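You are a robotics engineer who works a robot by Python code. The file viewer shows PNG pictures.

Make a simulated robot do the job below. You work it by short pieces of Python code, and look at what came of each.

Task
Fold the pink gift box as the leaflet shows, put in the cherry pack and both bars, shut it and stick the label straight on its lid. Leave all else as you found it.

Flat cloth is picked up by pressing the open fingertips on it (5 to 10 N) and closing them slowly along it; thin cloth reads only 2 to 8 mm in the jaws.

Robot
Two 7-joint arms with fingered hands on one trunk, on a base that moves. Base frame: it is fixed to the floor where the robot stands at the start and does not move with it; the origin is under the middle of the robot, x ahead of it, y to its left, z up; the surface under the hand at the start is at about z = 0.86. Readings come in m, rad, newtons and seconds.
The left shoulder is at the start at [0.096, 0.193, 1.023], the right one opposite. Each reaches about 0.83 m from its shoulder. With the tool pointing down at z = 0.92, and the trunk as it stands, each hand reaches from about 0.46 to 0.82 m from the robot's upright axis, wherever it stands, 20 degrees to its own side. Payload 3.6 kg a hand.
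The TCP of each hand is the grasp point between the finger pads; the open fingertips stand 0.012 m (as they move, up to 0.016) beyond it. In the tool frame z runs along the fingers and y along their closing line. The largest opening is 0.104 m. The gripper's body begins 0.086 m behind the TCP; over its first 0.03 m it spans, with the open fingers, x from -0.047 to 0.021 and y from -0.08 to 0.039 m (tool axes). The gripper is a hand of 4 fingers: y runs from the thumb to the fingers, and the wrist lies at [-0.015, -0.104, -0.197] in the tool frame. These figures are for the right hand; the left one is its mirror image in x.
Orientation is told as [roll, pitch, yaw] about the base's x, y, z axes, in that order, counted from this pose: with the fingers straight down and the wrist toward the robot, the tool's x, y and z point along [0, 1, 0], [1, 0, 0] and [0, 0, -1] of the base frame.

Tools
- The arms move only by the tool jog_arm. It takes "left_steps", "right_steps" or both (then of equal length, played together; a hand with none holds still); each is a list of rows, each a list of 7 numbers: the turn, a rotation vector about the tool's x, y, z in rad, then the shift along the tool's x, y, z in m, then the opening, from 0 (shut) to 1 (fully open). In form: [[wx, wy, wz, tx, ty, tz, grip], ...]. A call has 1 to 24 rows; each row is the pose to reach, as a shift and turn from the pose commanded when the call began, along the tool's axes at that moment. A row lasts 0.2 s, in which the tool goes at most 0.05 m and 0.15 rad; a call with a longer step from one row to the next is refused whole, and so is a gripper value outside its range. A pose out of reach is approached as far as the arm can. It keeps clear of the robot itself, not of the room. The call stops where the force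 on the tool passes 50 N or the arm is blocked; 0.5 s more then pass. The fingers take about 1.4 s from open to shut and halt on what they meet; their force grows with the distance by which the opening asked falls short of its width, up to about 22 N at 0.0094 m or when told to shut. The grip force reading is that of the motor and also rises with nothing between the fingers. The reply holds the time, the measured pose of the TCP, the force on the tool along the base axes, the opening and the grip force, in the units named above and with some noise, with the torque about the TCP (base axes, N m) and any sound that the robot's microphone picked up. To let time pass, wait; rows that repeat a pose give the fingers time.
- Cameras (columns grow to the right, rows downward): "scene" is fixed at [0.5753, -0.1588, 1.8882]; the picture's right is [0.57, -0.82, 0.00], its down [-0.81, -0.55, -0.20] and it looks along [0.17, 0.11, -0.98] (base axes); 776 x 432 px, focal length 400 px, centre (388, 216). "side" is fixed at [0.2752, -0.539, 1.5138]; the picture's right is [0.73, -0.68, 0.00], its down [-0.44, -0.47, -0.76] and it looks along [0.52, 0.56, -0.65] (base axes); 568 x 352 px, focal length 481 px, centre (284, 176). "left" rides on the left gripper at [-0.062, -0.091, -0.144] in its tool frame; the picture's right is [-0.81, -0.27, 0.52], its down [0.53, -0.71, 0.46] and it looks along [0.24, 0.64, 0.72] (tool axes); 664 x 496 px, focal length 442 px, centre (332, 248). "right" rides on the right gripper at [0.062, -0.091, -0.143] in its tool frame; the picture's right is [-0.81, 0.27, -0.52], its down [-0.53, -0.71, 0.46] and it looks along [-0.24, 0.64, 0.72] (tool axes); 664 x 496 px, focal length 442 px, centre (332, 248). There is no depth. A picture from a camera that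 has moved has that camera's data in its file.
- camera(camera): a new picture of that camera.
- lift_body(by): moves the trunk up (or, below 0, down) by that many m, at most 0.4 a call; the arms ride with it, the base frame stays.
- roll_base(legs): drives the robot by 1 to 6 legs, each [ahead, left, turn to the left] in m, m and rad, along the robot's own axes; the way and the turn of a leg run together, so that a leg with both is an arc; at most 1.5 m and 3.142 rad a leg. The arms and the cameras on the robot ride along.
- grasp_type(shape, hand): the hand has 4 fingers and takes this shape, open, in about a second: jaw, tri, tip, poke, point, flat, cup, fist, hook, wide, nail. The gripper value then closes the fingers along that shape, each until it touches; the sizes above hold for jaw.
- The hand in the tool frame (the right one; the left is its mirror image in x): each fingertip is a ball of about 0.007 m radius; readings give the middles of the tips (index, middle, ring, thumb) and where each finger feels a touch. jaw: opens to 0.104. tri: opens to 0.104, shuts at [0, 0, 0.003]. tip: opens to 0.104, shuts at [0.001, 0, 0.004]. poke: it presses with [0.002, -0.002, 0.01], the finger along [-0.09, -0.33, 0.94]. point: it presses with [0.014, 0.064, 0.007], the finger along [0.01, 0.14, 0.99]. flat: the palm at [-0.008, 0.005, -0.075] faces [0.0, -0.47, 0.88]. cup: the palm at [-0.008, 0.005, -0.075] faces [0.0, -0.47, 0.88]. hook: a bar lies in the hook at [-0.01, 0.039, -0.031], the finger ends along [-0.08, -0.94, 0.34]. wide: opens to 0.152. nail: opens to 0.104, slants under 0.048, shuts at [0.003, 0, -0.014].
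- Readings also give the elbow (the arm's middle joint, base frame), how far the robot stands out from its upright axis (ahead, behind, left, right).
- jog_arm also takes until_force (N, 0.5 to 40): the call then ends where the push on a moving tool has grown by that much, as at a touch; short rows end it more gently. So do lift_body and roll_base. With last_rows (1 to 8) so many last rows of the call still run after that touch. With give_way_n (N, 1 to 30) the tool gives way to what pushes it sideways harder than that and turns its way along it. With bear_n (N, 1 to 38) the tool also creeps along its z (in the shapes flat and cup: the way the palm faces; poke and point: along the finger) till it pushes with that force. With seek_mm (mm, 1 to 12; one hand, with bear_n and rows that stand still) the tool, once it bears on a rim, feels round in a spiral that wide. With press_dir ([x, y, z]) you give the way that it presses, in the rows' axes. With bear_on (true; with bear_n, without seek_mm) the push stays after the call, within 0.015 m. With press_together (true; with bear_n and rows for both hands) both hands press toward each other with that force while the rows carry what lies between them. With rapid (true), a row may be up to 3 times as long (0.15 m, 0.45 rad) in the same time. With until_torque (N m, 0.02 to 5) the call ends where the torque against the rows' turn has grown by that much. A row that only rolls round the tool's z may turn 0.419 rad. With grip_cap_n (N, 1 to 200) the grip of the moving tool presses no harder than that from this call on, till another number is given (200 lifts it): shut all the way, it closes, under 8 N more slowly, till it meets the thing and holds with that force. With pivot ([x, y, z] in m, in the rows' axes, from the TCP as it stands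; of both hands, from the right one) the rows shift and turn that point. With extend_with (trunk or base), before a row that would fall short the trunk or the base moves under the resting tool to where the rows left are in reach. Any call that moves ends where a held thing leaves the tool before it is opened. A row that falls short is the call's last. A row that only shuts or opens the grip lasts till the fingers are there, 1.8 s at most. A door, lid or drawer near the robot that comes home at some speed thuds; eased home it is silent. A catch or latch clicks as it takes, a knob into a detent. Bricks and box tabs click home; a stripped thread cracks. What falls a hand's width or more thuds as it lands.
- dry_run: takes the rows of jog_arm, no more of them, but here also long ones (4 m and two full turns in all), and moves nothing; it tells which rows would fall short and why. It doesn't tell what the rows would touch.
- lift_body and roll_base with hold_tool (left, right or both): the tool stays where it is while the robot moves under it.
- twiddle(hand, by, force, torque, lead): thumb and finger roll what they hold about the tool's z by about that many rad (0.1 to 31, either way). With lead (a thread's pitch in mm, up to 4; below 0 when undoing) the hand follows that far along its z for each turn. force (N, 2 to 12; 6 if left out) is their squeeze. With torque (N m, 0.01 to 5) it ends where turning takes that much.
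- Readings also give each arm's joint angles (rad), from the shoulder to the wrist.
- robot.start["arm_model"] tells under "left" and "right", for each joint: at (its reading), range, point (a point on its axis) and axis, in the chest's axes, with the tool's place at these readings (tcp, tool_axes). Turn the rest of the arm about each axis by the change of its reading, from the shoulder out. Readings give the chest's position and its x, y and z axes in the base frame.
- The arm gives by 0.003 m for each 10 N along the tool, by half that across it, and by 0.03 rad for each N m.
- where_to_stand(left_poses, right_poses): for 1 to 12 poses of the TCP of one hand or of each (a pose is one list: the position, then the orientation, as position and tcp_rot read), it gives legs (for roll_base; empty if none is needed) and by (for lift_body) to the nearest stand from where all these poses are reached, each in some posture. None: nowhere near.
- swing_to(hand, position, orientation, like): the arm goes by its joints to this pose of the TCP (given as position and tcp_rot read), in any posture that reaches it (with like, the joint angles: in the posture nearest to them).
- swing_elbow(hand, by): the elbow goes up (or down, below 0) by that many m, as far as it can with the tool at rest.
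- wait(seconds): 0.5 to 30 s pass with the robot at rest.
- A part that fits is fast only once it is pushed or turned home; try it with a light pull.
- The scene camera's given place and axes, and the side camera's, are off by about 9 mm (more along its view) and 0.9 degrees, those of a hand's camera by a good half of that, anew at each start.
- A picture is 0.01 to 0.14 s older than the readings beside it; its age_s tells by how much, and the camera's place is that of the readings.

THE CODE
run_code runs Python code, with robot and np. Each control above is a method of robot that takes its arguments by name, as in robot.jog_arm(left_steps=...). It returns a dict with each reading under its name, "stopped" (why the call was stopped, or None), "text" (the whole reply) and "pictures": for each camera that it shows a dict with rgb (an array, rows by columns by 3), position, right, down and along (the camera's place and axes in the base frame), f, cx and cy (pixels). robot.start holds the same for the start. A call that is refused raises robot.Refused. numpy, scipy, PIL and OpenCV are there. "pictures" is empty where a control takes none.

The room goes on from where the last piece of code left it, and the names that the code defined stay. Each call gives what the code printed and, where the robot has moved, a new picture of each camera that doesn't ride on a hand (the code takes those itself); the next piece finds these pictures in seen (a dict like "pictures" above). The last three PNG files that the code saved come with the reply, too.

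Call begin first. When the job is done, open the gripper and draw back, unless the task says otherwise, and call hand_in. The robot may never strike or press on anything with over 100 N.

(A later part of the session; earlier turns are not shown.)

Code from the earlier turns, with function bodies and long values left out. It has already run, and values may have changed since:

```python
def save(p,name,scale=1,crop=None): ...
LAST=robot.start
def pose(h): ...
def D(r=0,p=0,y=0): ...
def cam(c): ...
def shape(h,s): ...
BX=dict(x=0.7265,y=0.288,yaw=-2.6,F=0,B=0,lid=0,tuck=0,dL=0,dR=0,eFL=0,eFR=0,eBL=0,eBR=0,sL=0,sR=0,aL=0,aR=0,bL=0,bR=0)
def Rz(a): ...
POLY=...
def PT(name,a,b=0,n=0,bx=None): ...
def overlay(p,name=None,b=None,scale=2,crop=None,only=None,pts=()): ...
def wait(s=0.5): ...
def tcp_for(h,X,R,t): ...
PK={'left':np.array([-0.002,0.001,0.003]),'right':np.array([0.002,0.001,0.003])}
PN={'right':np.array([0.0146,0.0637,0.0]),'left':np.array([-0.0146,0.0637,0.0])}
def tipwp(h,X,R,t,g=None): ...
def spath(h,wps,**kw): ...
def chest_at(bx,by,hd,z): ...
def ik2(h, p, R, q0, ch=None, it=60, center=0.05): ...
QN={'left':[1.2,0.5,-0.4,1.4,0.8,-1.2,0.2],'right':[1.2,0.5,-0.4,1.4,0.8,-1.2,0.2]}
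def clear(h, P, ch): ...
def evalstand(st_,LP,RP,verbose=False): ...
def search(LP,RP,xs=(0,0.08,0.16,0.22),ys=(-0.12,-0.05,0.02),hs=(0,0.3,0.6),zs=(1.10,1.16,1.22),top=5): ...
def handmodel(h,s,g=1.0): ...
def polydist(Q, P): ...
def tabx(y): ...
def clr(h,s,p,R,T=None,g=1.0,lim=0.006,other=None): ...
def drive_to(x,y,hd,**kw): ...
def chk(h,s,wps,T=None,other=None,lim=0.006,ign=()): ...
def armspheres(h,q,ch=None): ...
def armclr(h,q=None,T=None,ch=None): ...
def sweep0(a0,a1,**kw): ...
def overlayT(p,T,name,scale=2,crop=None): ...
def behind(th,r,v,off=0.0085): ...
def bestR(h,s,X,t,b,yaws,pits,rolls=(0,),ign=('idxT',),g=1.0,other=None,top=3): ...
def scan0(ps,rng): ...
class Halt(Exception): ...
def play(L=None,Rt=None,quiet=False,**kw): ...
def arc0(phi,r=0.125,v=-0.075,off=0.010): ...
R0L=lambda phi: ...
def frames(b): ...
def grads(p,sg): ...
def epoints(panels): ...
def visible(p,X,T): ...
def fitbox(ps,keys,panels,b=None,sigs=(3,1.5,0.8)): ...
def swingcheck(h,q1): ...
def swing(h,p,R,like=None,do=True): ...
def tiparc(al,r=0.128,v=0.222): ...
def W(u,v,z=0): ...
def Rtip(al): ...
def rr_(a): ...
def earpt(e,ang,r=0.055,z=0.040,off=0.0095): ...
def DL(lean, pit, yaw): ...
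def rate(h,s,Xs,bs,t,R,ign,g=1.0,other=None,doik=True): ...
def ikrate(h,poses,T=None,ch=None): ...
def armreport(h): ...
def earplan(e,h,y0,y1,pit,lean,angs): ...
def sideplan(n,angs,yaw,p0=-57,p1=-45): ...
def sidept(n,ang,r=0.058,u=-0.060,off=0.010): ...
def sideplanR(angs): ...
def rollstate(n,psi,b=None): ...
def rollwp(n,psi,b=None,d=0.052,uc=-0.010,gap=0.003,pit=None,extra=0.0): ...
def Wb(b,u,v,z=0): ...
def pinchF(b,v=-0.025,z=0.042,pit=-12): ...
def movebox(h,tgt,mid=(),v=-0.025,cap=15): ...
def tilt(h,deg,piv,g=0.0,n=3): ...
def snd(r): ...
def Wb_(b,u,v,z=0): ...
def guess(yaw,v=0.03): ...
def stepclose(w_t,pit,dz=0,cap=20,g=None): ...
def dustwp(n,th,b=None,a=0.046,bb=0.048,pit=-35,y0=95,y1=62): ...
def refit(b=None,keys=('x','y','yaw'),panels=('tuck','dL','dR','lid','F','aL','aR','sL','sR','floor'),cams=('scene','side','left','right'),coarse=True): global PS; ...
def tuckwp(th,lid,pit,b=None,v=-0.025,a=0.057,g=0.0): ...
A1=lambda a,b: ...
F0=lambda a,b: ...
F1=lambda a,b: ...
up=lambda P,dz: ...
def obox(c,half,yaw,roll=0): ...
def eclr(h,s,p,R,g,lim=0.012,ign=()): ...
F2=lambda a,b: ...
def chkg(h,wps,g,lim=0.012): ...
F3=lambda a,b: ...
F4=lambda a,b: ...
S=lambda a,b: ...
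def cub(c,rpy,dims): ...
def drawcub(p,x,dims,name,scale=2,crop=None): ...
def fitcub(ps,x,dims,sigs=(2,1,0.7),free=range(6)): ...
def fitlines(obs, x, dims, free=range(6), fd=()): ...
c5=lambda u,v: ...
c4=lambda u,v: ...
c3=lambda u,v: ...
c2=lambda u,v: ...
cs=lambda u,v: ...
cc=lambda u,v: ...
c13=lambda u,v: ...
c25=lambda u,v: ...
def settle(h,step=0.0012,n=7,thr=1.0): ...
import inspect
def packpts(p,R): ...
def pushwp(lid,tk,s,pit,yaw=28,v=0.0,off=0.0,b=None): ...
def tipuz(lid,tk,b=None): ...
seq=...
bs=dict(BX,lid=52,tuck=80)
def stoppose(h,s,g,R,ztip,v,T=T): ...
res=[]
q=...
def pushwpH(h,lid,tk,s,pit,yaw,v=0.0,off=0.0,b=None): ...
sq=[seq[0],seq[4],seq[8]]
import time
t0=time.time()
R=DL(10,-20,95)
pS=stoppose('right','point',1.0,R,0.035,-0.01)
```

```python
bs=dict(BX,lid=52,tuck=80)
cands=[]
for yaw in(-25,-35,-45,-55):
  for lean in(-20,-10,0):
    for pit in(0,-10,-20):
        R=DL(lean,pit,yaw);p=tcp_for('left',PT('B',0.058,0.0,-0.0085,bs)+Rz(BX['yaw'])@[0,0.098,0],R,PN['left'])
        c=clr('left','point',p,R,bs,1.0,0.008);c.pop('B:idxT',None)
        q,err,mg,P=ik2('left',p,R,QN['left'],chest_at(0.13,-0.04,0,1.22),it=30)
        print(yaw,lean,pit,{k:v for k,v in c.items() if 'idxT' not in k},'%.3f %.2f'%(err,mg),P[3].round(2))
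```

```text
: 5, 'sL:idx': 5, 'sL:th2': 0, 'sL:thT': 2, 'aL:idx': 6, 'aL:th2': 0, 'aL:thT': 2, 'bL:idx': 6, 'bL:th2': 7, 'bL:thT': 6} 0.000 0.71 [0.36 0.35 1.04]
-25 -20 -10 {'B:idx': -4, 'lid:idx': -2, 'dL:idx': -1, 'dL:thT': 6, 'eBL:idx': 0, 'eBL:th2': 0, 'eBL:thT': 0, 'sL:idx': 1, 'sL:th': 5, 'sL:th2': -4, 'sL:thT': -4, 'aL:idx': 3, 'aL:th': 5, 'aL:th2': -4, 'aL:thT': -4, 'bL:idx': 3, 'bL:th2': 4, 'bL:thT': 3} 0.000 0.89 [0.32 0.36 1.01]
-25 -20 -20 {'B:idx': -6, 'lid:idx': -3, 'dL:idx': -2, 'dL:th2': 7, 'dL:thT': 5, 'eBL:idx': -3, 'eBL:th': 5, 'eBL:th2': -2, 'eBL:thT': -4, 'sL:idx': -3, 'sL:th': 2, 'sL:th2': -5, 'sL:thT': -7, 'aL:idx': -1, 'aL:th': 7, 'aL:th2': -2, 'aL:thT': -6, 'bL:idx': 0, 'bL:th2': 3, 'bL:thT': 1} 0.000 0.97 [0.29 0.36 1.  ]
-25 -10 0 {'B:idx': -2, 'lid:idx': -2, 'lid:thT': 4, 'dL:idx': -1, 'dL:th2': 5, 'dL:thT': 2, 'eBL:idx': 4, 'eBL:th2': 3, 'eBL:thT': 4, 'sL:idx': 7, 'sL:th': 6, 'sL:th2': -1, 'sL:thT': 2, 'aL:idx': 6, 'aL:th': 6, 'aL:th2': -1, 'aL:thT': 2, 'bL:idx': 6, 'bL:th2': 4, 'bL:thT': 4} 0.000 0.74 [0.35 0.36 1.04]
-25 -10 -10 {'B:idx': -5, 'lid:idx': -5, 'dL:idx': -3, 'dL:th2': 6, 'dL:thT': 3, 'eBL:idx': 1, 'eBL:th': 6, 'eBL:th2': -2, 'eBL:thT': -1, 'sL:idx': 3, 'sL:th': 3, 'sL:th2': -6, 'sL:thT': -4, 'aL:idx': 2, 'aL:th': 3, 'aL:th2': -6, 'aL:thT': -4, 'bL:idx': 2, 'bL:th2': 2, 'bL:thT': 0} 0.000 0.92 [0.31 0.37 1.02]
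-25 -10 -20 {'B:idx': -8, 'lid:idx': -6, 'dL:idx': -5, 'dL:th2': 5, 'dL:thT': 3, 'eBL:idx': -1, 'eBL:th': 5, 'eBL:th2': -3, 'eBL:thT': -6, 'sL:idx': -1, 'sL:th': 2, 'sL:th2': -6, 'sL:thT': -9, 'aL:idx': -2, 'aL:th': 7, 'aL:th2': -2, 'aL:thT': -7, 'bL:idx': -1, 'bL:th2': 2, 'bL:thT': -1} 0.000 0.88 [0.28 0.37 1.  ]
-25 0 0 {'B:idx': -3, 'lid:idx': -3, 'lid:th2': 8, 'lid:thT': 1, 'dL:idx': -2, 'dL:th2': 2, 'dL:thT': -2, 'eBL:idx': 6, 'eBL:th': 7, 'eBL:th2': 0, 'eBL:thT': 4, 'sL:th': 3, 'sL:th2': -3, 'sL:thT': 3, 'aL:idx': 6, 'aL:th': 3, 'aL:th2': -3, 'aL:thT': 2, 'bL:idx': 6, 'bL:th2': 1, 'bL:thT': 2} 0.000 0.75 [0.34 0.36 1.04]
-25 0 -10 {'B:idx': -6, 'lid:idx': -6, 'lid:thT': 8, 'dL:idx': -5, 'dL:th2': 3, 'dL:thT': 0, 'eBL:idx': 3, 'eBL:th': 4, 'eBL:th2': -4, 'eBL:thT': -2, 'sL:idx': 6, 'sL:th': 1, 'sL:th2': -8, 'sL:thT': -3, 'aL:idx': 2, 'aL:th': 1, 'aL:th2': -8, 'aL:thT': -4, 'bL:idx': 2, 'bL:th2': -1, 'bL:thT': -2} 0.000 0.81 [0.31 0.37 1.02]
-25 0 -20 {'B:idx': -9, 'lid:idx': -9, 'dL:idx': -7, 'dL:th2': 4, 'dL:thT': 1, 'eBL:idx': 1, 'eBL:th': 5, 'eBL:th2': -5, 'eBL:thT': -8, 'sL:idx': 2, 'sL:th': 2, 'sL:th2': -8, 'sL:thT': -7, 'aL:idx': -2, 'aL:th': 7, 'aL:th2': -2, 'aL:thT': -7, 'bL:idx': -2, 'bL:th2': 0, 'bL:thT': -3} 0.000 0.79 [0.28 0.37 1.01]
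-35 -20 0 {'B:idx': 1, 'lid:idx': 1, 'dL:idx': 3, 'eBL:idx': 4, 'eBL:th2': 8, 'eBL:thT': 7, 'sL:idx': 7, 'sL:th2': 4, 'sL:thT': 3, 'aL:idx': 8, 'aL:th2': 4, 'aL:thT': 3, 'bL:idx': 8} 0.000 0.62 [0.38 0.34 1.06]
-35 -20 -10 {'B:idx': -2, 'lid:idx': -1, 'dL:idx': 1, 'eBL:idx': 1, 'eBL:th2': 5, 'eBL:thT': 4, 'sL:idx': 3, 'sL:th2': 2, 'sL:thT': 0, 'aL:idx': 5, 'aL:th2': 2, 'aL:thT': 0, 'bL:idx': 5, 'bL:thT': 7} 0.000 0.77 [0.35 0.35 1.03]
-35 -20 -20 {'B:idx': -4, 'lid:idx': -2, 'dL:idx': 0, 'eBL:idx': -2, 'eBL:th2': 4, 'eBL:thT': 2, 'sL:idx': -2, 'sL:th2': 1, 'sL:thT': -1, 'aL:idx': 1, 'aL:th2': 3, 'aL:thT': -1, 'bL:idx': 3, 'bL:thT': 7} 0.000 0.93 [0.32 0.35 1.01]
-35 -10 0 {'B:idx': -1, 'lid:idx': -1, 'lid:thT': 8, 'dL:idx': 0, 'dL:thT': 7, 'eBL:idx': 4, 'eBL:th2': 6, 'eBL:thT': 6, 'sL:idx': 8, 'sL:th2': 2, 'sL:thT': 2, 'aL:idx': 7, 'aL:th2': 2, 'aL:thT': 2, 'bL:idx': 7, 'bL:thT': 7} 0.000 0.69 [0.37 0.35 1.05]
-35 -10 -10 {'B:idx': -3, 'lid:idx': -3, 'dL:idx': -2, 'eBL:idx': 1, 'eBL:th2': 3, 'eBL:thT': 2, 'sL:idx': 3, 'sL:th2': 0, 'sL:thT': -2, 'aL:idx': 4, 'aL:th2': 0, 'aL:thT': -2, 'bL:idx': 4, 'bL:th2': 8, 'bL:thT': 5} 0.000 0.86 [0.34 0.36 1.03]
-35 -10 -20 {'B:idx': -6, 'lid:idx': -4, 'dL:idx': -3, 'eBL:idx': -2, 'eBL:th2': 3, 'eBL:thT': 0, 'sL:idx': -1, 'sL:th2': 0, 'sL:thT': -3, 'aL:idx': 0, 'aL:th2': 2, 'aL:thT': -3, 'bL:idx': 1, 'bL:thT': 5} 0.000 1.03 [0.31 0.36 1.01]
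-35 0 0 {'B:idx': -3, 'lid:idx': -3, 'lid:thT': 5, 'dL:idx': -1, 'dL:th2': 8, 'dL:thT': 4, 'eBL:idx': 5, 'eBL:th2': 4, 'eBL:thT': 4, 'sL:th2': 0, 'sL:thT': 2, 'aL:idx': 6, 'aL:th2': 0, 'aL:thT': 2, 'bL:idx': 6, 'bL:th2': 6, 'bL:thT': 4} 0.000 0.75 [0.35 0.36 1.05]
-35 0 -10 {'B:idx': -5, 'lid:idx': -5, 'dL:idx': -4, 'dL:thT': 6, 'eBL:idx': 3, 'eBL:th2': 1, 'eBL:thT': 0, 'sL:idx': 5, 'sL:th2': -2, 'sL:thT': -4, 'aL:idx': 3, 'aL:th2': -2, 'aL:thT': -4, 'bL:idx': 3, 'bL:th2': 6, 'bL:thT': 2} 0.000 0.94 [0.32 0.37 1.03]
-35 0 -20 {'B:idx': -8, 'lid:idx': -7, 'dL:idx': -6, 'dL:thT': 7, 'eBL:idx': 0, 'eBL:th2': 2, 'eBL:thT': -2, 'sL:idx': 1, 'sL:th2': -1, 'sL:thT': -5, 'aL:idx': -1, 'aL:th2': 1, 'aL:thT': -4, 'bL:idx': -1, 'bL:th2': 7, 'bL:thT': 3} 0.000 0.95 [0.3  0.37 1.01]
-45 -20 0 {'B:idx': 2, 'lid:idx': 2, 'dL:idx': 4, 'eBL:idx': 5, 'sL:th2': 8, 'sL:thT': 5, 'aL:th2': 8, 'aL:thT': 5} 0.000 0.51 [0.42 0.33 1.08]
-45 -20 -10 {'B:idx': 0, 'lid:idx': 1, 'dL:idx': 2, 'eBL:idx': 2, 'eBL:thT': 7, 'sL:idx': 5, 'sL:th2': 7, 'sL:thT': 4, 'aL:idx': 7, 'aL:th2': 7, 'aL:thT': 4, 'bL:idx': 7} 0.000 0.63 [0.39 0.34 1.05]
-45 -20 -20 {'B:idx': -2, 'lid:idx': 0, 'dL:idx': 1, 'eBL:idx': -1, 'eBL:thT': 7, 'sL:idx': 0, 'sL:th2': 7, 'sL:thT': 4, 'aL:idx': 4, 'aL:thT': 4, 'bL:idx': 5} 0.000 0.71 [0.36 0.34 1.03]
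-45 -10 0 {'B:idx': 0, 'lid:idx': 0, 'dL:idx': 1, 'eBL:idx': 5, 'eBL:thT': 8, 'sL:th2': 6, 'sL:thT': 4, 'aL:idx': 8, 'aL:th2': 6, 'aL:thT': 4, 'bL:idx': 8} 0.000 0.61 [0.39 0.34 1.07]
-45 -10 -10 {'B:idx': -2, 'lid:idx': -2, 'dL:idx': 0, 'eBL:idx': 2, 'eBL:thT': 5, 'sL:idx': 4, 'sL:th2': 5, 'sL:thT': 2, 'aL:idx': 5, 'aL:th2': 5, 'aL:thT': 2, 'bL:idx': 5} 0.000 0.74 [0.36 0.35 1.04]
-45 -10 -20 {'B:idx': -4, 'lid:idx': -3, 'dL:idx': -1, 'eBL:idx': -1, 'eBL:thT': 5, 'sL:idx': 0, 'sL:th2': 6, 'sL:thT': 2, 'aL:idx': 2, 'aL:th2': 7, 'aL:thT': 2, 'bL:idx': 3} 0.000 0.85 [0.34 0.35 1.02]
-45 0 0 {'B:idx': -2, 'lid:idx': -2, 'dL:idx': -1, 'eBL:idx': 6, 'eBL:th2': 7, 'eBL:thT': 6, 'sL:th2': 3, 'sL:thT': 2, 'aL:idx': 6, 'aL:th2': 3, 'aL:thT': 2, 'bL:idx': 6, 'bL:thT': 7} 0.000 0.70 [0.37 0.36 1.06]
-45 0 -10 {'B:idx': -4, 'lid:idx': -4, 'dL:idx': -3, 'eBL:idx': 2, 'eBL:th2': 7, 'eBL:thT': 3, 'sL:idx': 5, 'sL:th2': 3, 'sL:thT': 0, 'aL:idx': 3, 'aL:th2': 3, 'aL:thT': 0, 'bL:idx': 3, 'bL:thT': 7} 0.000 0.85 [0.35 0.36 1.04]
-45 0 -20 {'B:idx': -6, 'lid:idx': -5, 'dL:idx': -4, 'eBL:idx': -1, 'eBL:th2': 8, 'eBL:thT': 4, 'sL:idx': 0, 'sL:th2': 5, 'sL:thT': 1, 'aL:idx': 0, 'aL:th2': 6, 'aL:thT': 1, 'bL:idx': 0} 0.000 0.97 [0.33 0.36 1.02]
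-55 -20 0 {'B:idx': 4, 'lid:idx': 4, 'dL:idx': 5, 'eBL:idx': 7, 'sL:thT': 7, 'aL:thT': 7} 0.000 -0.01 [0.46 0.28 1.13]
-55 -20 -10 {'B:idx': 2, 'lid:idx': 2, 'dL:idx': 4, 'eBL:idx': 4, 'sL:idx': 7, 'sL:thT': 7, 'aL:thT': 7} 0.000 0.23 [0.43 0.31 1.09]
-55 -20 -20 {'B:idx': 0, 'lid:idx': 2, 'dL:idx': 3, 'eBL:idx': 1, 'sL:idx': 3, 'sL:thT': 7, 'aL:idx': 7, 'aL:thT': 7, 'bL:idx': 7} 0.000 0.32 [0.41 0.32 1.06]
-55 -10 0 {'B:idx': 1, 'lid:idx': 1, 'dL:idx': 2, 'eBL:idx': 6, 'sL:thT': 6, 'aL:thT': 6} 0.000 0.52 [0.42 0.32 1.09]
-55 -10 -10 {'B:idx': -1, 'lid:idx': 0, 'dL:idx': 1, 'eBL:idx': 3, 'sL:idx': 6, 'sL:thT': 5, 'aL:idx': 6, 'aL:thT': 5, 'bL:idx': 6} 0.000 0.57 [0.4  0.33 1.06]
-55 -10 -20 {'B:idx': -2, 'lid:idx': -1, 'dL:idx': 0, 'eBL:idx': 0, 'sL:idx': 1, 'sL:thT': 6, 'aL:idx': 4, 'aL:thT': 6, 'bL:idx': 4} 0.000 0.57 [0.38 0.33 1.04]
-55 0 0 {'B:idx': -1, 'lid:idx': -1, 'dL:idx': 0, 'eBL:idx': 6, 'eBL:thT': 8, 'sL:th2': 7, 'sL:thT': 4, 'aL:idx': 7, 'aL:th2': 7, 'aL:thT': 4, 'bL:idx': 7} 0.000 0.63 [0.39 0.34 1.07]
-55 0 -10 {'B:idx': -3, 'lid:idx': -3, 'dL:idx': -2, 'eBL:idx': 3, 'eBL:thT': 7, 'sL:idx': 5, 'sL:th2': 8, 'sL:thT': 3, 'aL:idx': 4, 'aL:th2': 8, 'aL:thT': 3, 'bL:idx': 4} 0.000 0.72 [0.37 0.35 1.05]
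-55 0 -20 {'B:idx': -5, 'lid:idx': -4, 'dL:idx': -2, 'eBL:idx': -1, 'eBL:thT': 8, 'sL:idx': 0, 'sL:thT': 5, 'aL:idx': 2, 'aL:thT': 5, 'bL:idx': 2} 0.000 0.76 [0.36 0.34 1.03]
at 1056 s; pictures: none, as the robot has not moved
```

```python
Rs=DL(-12,0,-50)
def stopwp(off=0.0,up=0.0,b=None):
    b=b or BX
    return tipwp('left',PT('B',0.058,0.0,-0.0085-off,b)+Rz(b['yaw'])@[0,0.096,up],Rs,PN['left'],1.0)
VP=0.07
RP=[pushwp(l,t,s,p,30,VP) for l,t,s,p in seq]
print(Rz(-BX['yaw'])@(PT('tuck',0.05,VP,0)-W(0,0,0)))
for stn in[(0.10,-0.058,0,1.22),(0.13,-0.04,0,1.22),(0.13,-0.02,0,1.22),(0.15,-0.04,0,1.22)]:
    print(stn,round(evalstand(stn,[stopwp()],[]),2),round(evalstand(stn,[],RP),2))
evalstand((0.13,-0.03,0,1.22),[stopwp()],RP,True)
drive_to(0.13,-0.03,0)
```

```text
[0.0555 0.07   0.2437]
(0.1, -0.058, 0, 1.22) 0.21 0.24
(0.13, -0.04, 0, 1.22) 0.54 0.31
(0.13, -0.02, 0, 1.22) 0.56 0.36
(0.15, -0.04, 0, 1.22) 0.55 0.32
left [ 1.34  0.64 -0.5   1.    1.4  -1.46 -0.79] err 0.000 margin 0.55 clear 0.138 [0.41 0.34 1.08]
right [ 1.64 -0.07 -0.95  1.46  0.43 -1.3   0.65] err 0.000 margin 0.33 clear 0.139 [ 0.49 -0.18  1.12]
right [ 1.62  0.03 -1.08  1.7   0.38 -1.35  0.84] err 0.000 margin 0.43 clear 0.124 [ 0.49 -0.21  1.11]
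right [ 1.56  0.1  -1.2   1.9   0.24 -1.38  0.99] err 0.000 margin 0.50 clear 0.106 [ 0.48 -0.23  1.09]
right [ 1.45  0.15 -1.31  2.03  0.02 -1.37  1.1 ] err 0.000 margin 0.49 clear 0.087 [ 0.46 -0.24  1.06]
right [ 1.32  0.19 -1.39  2.05 -0.23 -1.29  1.16] err 0.000 margin 0.46 clear 0.086 [ 0.44 -0.25  1.02]
right [ 1.22  0.21 -1.41  2.01 -0.4  -1.19  1.2 ] err 0.000 margin 0.50 clear 0.074 [ 0.42 -0.26  1.  ]
right [ 1.17  0.21 -1.4   1.96 -0.49 -1.11  1.23] err 0.000 margin 0.55 clear 0.061 [ 0.4  -0.26  0.99]
right [ 1.11  0.22 -1.39  1.94 -0.56 -1.06  1.24] err 0.000 margin 0.58 clear 0.067 [ 0.39 -0.26  0.97]
right [ 1.04  0.22 -1.38  1.91 -0.67 -1.01  1.27] err 0.000 margin 0.61 clear 0.065 [ 0.37 -0.26  0.96]
L p [0.63   0.3411 1.0183] rpy [ -0.5 -12.  -11.9] F [-0.7, -0.4, 0.1] w 0.0001 gf 0.1 elb [0.26 0.4  1.02]
R p [ 0.6294 -0.0323  1.129 ] rpy [  0.3 -24.8  25. ] F [0.4, 0.3, 0.1] w 0.0 gf 0.0 elb [ 0.45 -0.4   1.2 ]
    ['left_mean force: [0.03, 0.13, 0.27]', 'right_mean force: [0.27, -0.11, -0.03]', 'stops so far: 1']
None [0.1299, -0.0305, -0.002] [0.537, 0.26, 0.505, 0.439] [ 0.1735 -0.0305  1.2193]
at 1058 s; pictures: scene, side
```

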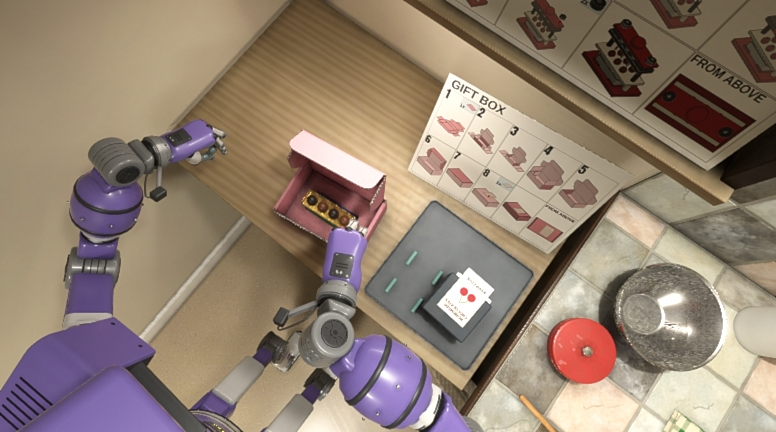

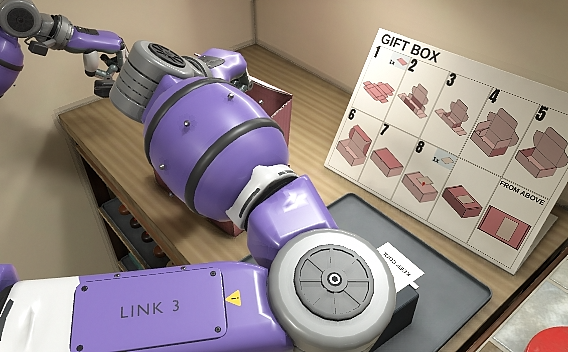

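```python
shape('left','point')
uh=Rz(BX['yaw'])@[1,0,0];vh=Rz(BX['yaw'])@[0,1,0]
pw=stopwp(0.0,0.02)[0]+vh*0.075-uh*0.03
wl=[(pw+[0,0.02,0.03],Rs,1.0),(pw,Rs,1.0)]
print(chk('left','point',wl,lim=0.02))
spath('left',wl);print(LAST['left_joint angles'])
w0=pushwp(-4.5,65.5,0.053,-22,30,VP,0.02)
wr=[(np.array([0.65,0.05,1.16]),w0[1],1.0),(w0[0]+[-0.02,0,0.025],w0[1],1.0),w0]
print(chk('right','poke',wr,lim=0.02))
spath('right',wr);print(LAST['right_joint angles'],armclr('right'),armclr('left'))
PS=refit(keys=('x','y','yaw','lid','tuck'),coarse=False)
tipR=lambda: pose('right')[0]+pose('right')[1]@PK['right']
overlay(PS[3],'a.png',scale=1.5,pts=[tipR(),PT('tuck',0.053,VP,-0.0013)]);overlay(PS[2],'b.png',scale=1.5)
```

```text
{}
L p [0.6831 0.3161 0.9357] rpy [-11.7   0.1 -50.1] F [0.1, -0.1, 0.4] w 0.0956 gf 0.1 elb [0.38 0.36 1.06]
    ['stops so far: 1']
[1.225, 0.714, -0.206, 1.07, 1.316, -1.649, -0.867]
{'tuck:idxT': 20}
R p [0.7347 0.1565 1.1297] rpy [  0.  -22.1  30.1] F [-0.6, -0.8, 0.1] w 0.0 gf 0.0 elb [ 0.51 -0.21  1.22]
    ['stops so far: 1']
[1.962, 0.045, -1.337, 1.405, 0.723, -1.1, 0.929] ('tuck', 150) ('dL', 198)
{'x': 0.6739, 'y': 0.0818, 'yaw': 5.8, 'lid': -4.7, 'tuck': 63.8}
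at 1065 s; pictures: scene, side, a.png, b.png
```

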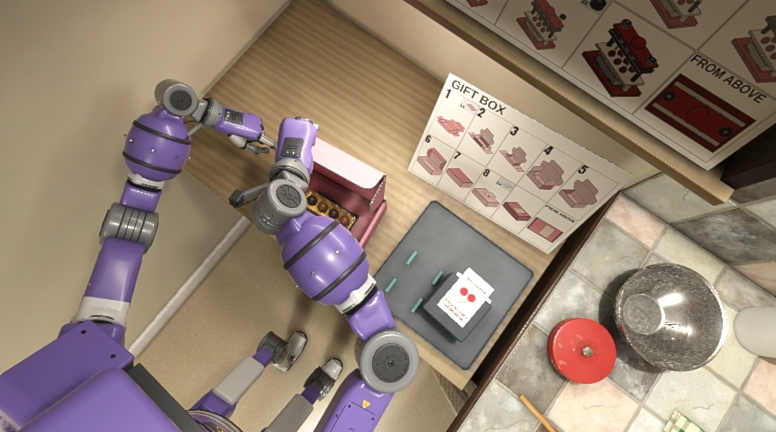

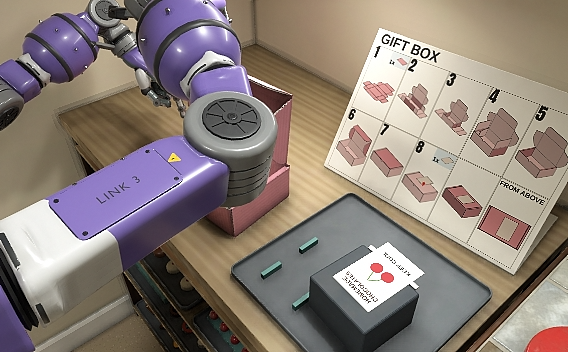

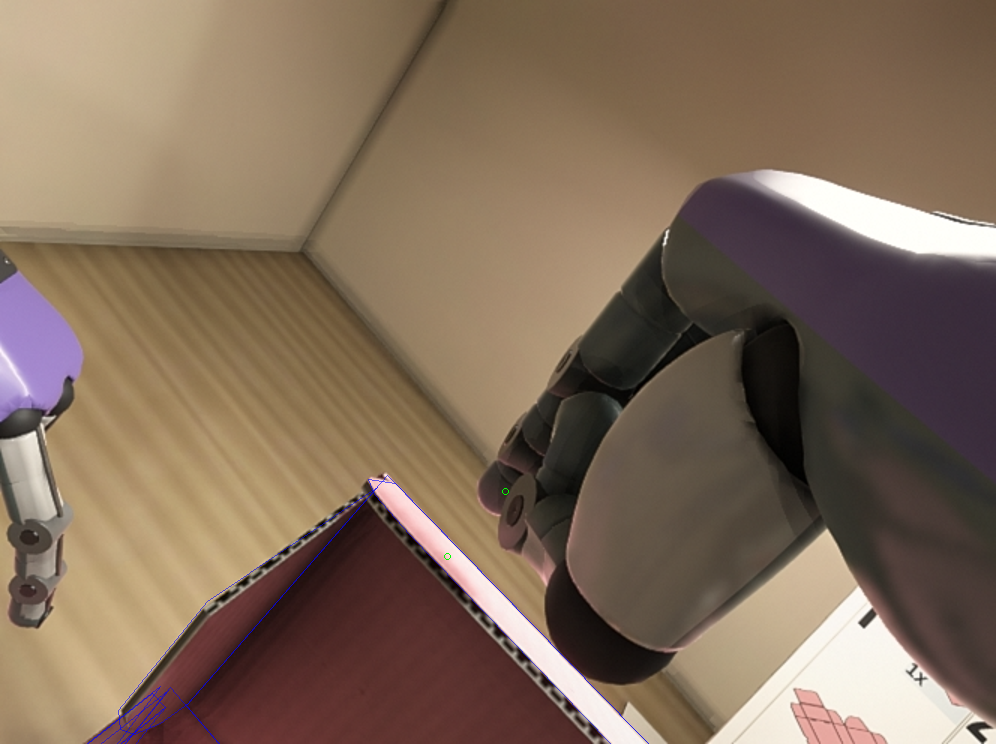

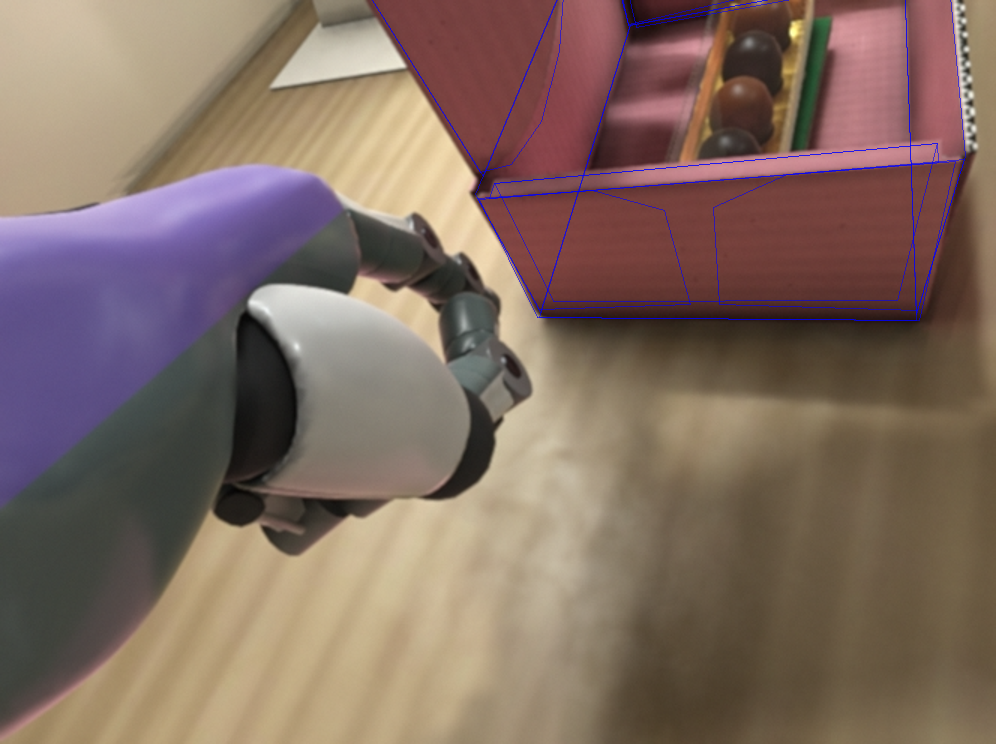

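```python
BX.update(x=0.675,y=0.0828,yaw=5.5,tuck=65,lid=-4.5)
def mf(h='right'):
    r=wait(0.5);return r[h+'_mean force'],r.get(h+'_touch')
def stage(l,t,s,p,v=0.008,off=0.0):
    r=spath('right',[pushwp(l,t,s,p,30,VP,off)],v=v,quiet=True);print(l,t,pose('right')[0],mf(),snd(r))
stage(-4.5,65,0.053,-22,0.005);stage(3,66,0.0525,-23.5);stage(10,67,0.052,-25);stage(18,68.5,0.0515,-27);stage(25,70,0.051,-29)
BX.update(lid=25,tuck=70)
PS=refit(keys=('x','y','yaw','lid','tuck','dL','dR'),coarse=False)
overlay(PS[3],'a.png',scale=1.5,pts=[tipR()]);overlay(PS[2],'b.png',scale=1.5);overlay(PS[0],'c.png',scale=4,crop=(240,110,420,280))
```

```text
-4.5 65 [0.7239 0.1566 1.1166] ([0.01, -0.07, 0.42], [[0.0033, -0.0042, 0.0076], None, None, None]) []
3 66 [0.7017 0.1529 1.1121] ([0.93, 0.36, 0.6], [[0.0027, -0.0032, 0.0076], None, None, None]) []
10 67 [0.6813 0.151  1.1019] ([0.6, -1.01, 1.22], [[0.0029, -0.0032, 0.0084], None, None, None]) []
18 68.5 [0.6583 0.1484 1.0911] ([0.01, 0.08, 1.15], [[0.002, -0.0031, 0.0081], None, None, None]) []
25 70 [0.6404 0.1455 1.0779] ([0.33, 0.22, 1.77], [[0.0016, -0.0019, 0.0072], None, None, None]) []
{'x': 0.673, 'y': 0.0828, 'yaw': 6.0, 'lid': 23.0, 'tuck': 73.5, 'dL': 87.4, 'dR': 80.0}
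at 1073 s; pictures: scene, side, a.png, b.png, c.png
```

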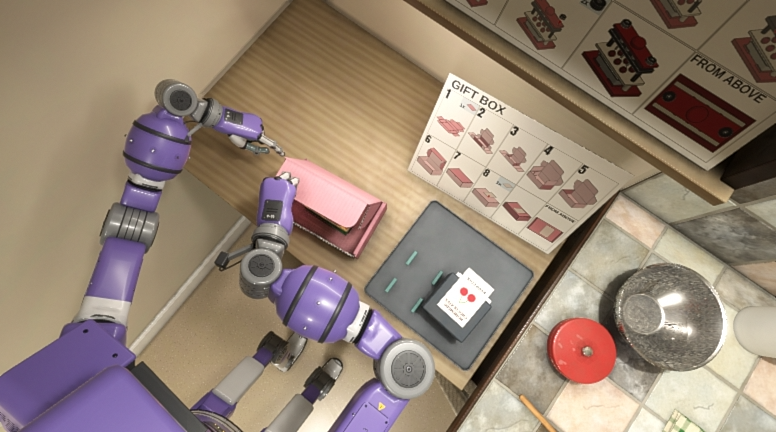

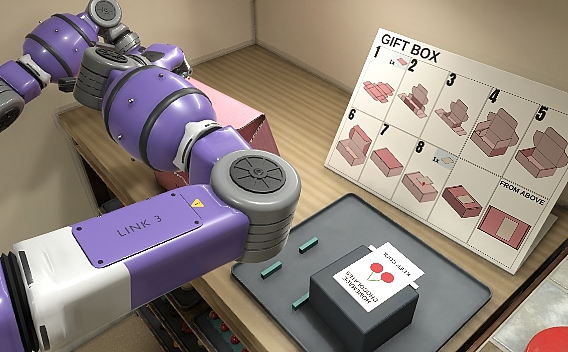

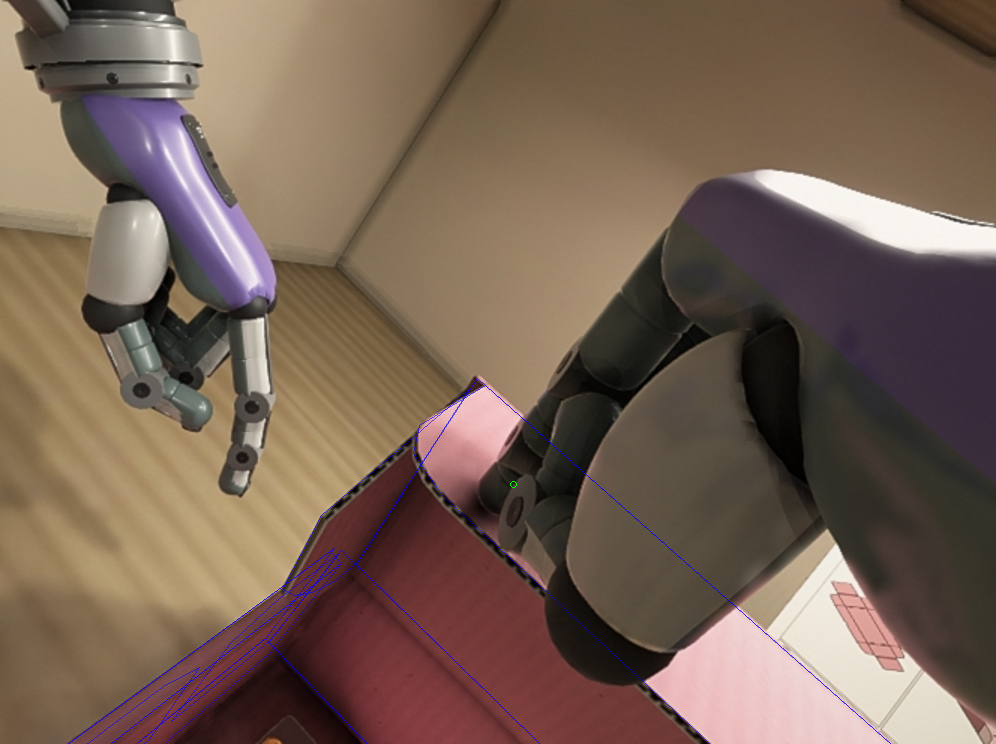

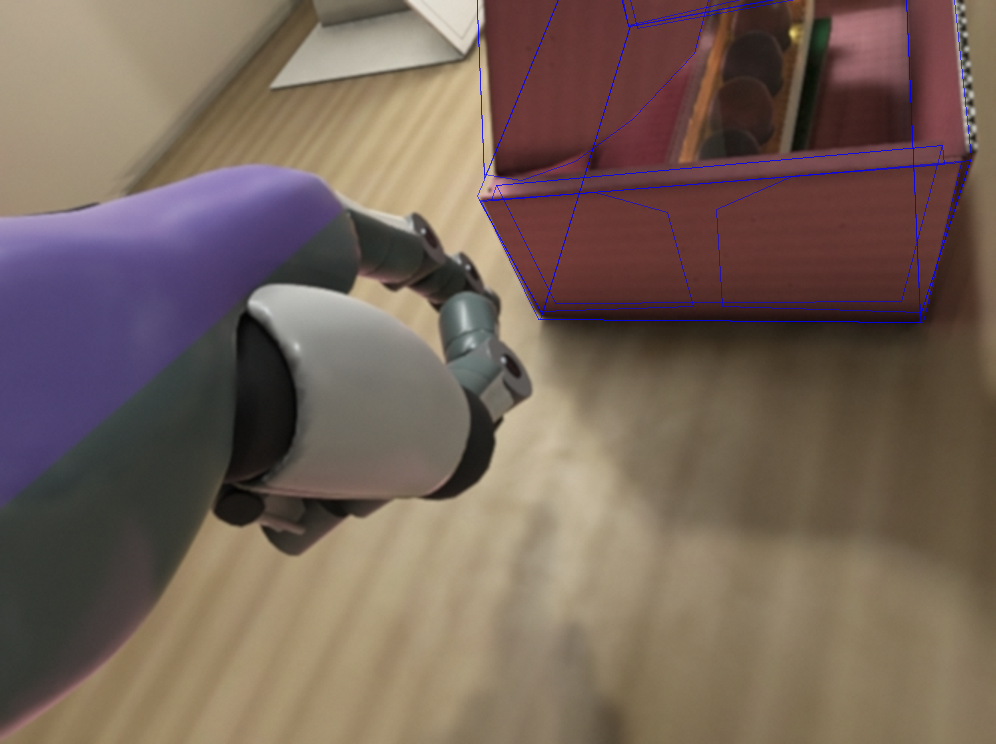

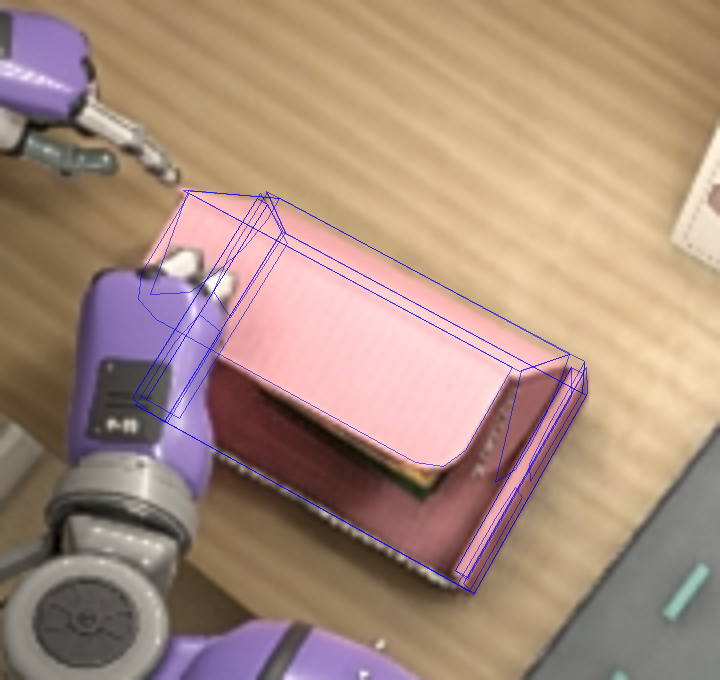

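```python
BX.update(x=0.6745,y=0.0828,yaw=5.6,dR=88)
stage(32,72,0.0505,-31.5);stage(40,75,0.050,-34);stage(45,78,0.050,-36)
BX.update(lid=44,tuck=79)
PS=refit(keys=('lid','tuck','dL','B'),coarse=False)
overlay(PS[3],'a.png',scale=1.5,pts=[tipR()]);save(PS[2],'b.png',1.5);overlay(PS[0],'c.png',scale=4,crop=(240,110,420,280))
```

```text
32 72 [0.6246 0.1448 1.0607] ([0.65, -0.31, 1.68], [[0.0009, -0.0015, 0.0086], None, None, None]) []
40 75 [0.6065 0.1442 1.0439] ([-0.75, 0.43, 1.88], [[-0.0028, 0.0055, 0.0097], None, None, None]) []
45 78 [0.6001 0.144  1.0265] ([-0.63, -0.04, 2.11], [[-0.0033, 0.0049, 0.0103], None, None, None]) []
{'lid': 33.5, 'tuck': 87.5, 'dL': 89.1, 'B': 91.8}
at 1078 s; pictures: scene, side, a.png, b.png, c.png
```

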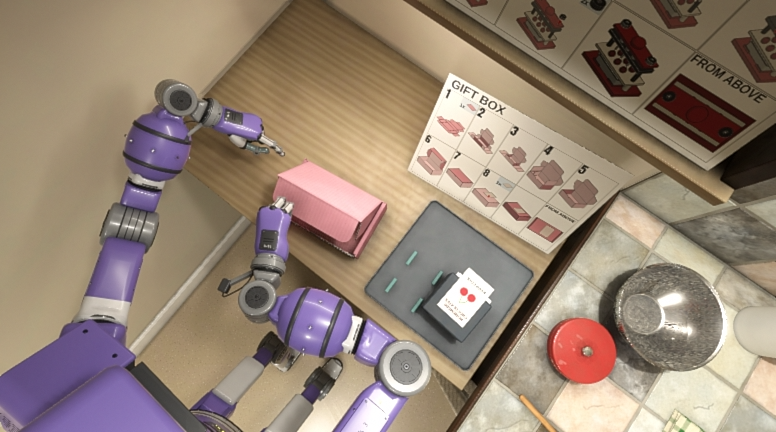

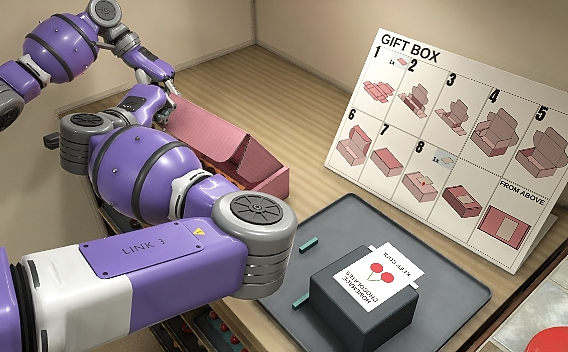

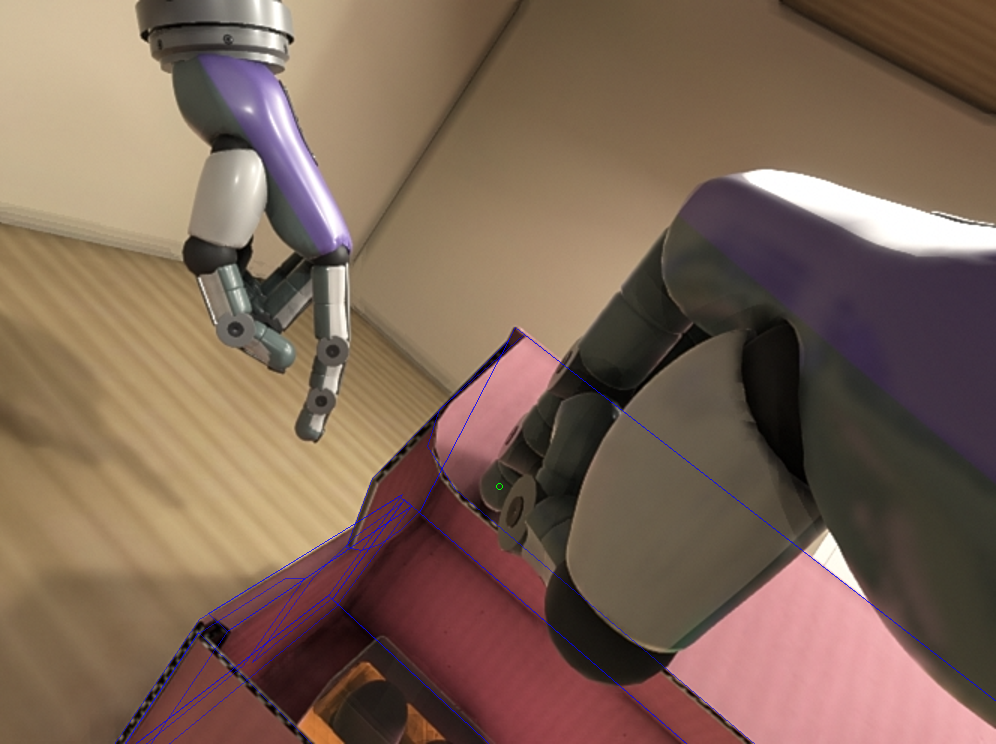

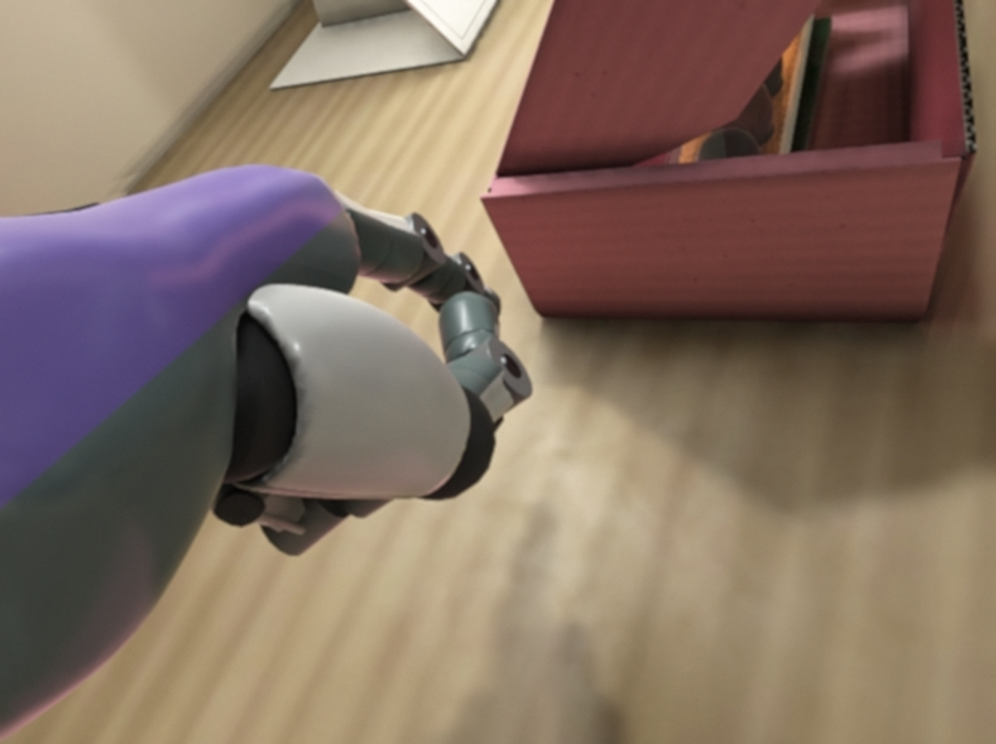

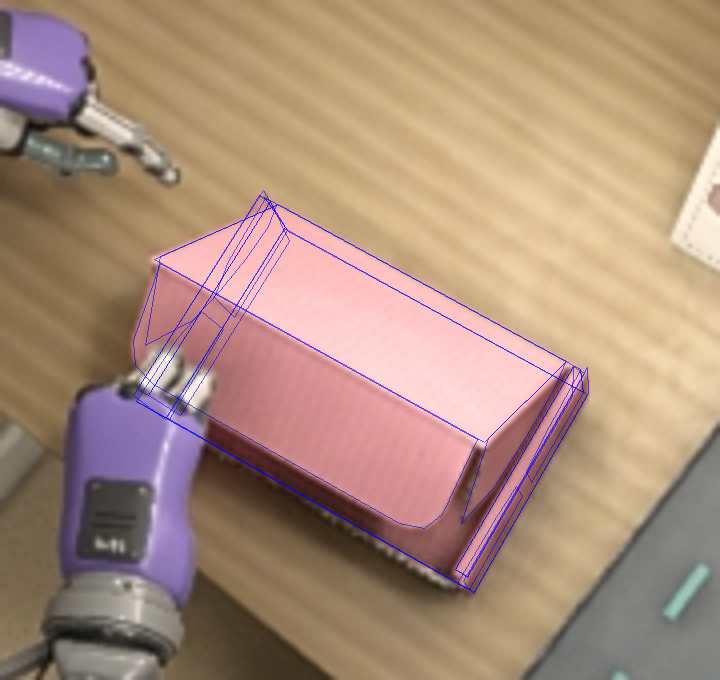

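```python
save(PS[1],'a.png',5,crop=(150,80,310,230))
print(Rz(-BX['yaw'])@(PT('lid',0.125,0.08,-0.0085)-W(0,0,0)))
def lidwp(h,lid,a,v,R,t,off=0.0,b=None):
    return tipwp(h,PT('lid',a,v,-0.0085-off,dict(b or BX,lid=lid)),R,t,1.0)
oth=('right','poke',pose('right')[0],pose('right')[1])
q=np.array(LAST['left_joint angles'])
for lid,R in[(33.5,DL(-15,0,-55)),(45,DL(-12,0,-52)),(60,DL(-8,-3,-48)),(78,DL(-5,-5,-45))]:
    p,R,_=lidwp('left',lid,0.125,0.08,R,PN['left']);q,err,mg,P=ik2('left',p,R,q)
    print(lid,p.round(3),clr('left','point',p,R,dict(BX,lid=lid,tuck=87 if lid<40 else 66),1.0,0.012,oth if lid<40 else None),q.round(2),'%.3f %.2f'%(err,mg),P[3].round(2))
for l in(70,74,78,80,82): print(l,[ (Rz(-BX['yaw'])@(PT('tuck',s,0,0,dict(BX,lid=l,tuck=66))-W(0,0,0))).round(3)[[0,2]] for s in(0,0.02,0.04,0.068)])
```

```text
[0.0069 0.08   0.1799]
33.5 [0.649 0.223 1.038] {'lid:idxT': 1, 'lid:th2': 8, 'lid:thT': 8, 'tuck:th2': 11, 'tuck:thT': 10, 'dL:th2': 12, 'dL:thT': 12} [ 1.42  0.91 -0.6   1.45  1.7  -1.57 -0.47] 0.000 0.43 [0.38 0.4  1.12]
45 [0.626 0.22  1.023] {'lid:idxT': 1, 'lid:th2': 10, 'lid:thT': 11} [ 1.37  1.06 -0.7   1.65  1.74 -1.39 -0.39] 0.000 0.62 [0.34 0.42 1.13]
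60 [0.601 0.216 0.996] {'lid:idxT': 1} [ 1.19  1.22 -0.68  1.88  1.7  -1.13 -0.31] 0.000 0.63 [0.29 0.45 1.14]
78 [0.583 0.212 0.958] {'lid:idxT': 0} [ 1.02  1.32 -0.69  2.01  1.6  -0.89 -0.24] 0.000 0.50 [0.26 0.46 1.14]
70 [array([-0.066,  0.118]), array([-0.079,  0.104]), array([-0.093,  0.089]), array([-0.112,  0.068])]
74 [array([-0.069,  0.109]), array([-0.081,  0.093]), array([-0.094,  0.077]), array([-0.111,  0.055])]
78 [array([-0.071,  0.099]), array([-0.082,  0.082]), array([-0.093,  0.066]), array([-0.109,  0.042])]
80 [array([-0.072,  0.094]), array([-0.082,  0.077]), array([-0.093,  0.06 ]), array([-0.108,  0.036])]
82 [array([-0.072,  0.089]), array([-0.083,  0.071]), array([-0.093,  0.054]), array([-0.107,  0.03 ])]
at 1078 s; pictures: a.png
```

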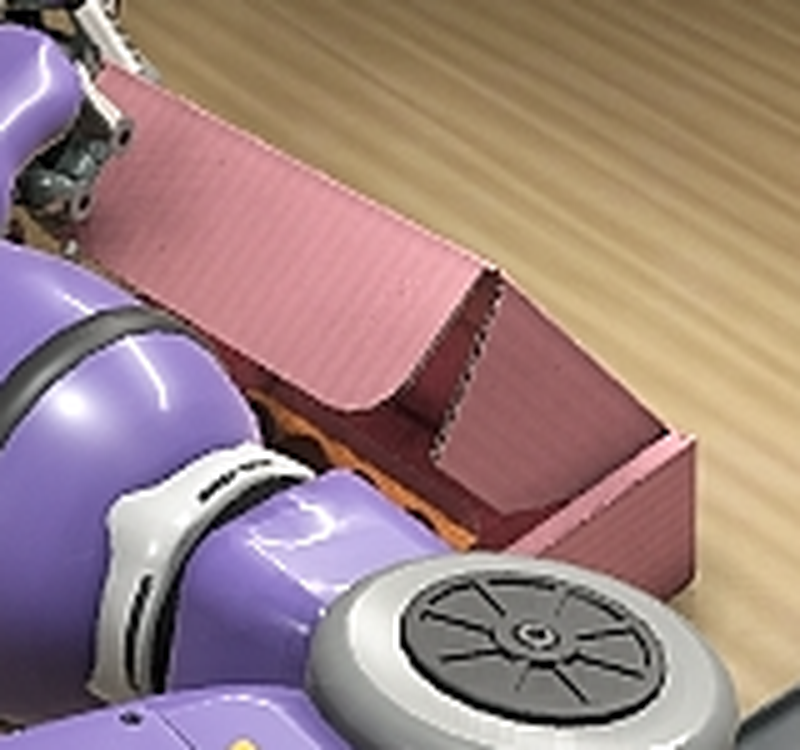

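```python
Ra=DL(-15,0,-55)
w1=lidwp('left',33.5,0.125,0.08,Ra,PN['left'],0.02)
wl=[(w1[0]+vh*0.07-[0,0,0.02],Ra,1.0),w1]
print(chk('left','point',wl,other=oth,lim=0.015))
spath('left',wl);print(LAST['left_joint angles'])
spath('left',[lidwp('left',33.5,0.125,0.08,Ra,PN['left'],0.0)],v=0.005);print(mf('left'))
spath('left',[lidwp('left',36,0.125,0.08,Ra,PN['left'],0.0)],v=0.003);print(mf('left'),mf('right'))
PS=[cam(c) for c in('scene','side','left','right')]
save(PS[3],'a.png',1.3);save(PS[2],'b.png',1.3)
```

```text
{}
L p [0.6638 0.2245 1.0499] rpy [-14.8   0.2 -55.1] F [-0.4, 0.0, -0.1] w 0.0956 gf 0.1 elb [0.41 0.36 1.1 ]
    ['right_touch: [[-0.004, 0.0075, 0.0113], -, -, -]', 'stops so far: 1']
[1.388, 0.726, -0.356, 1.37, 1.492, -1.77, -0.48]
L p [0.6472 0.2229 1.0385] rpy [-14.7   0.1 -54.8] F [1.4, -0.1, 0.2] w 0.0956 gf 0.0 elb [0.39 0.37 1.09]
    ['left_touch: [[-0.0162, 0.0615, 0.0039], -, -, -]', 'right_touch: [[-0.0042, 0.0057, 0.0102], -, -, -]', 'stops so far: 1']
([1.44, 0.74, 0.3], [[-0.0173, 0.0607, 0.0046], None, None, None])
L p [0.6427 0.2225 1.0345] rpy [-14.9   0.1 -54.8] F [0.6, -0.1, -0.5] w 0.0956 gf 0.1 elb [0.39 0.37 1.08]
    ['left_touch: [[-0.0173, 0.0608, 0.0041], -, -, -]', 'right_touch: [[-0.0044, 0.0053, 0.0101], -, -, -]', 'stops so far: 1']
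([1.25, 0.57, 0.24], [[-0.0169, 0.0607, 0.0042], None, None, None]) ([-1.52, 0.07, 1.07], [[-0.0039, 0.0062, 0.0099], None, None, None])
at 1083 s; pictures: scene, side, a.png, b.png
```

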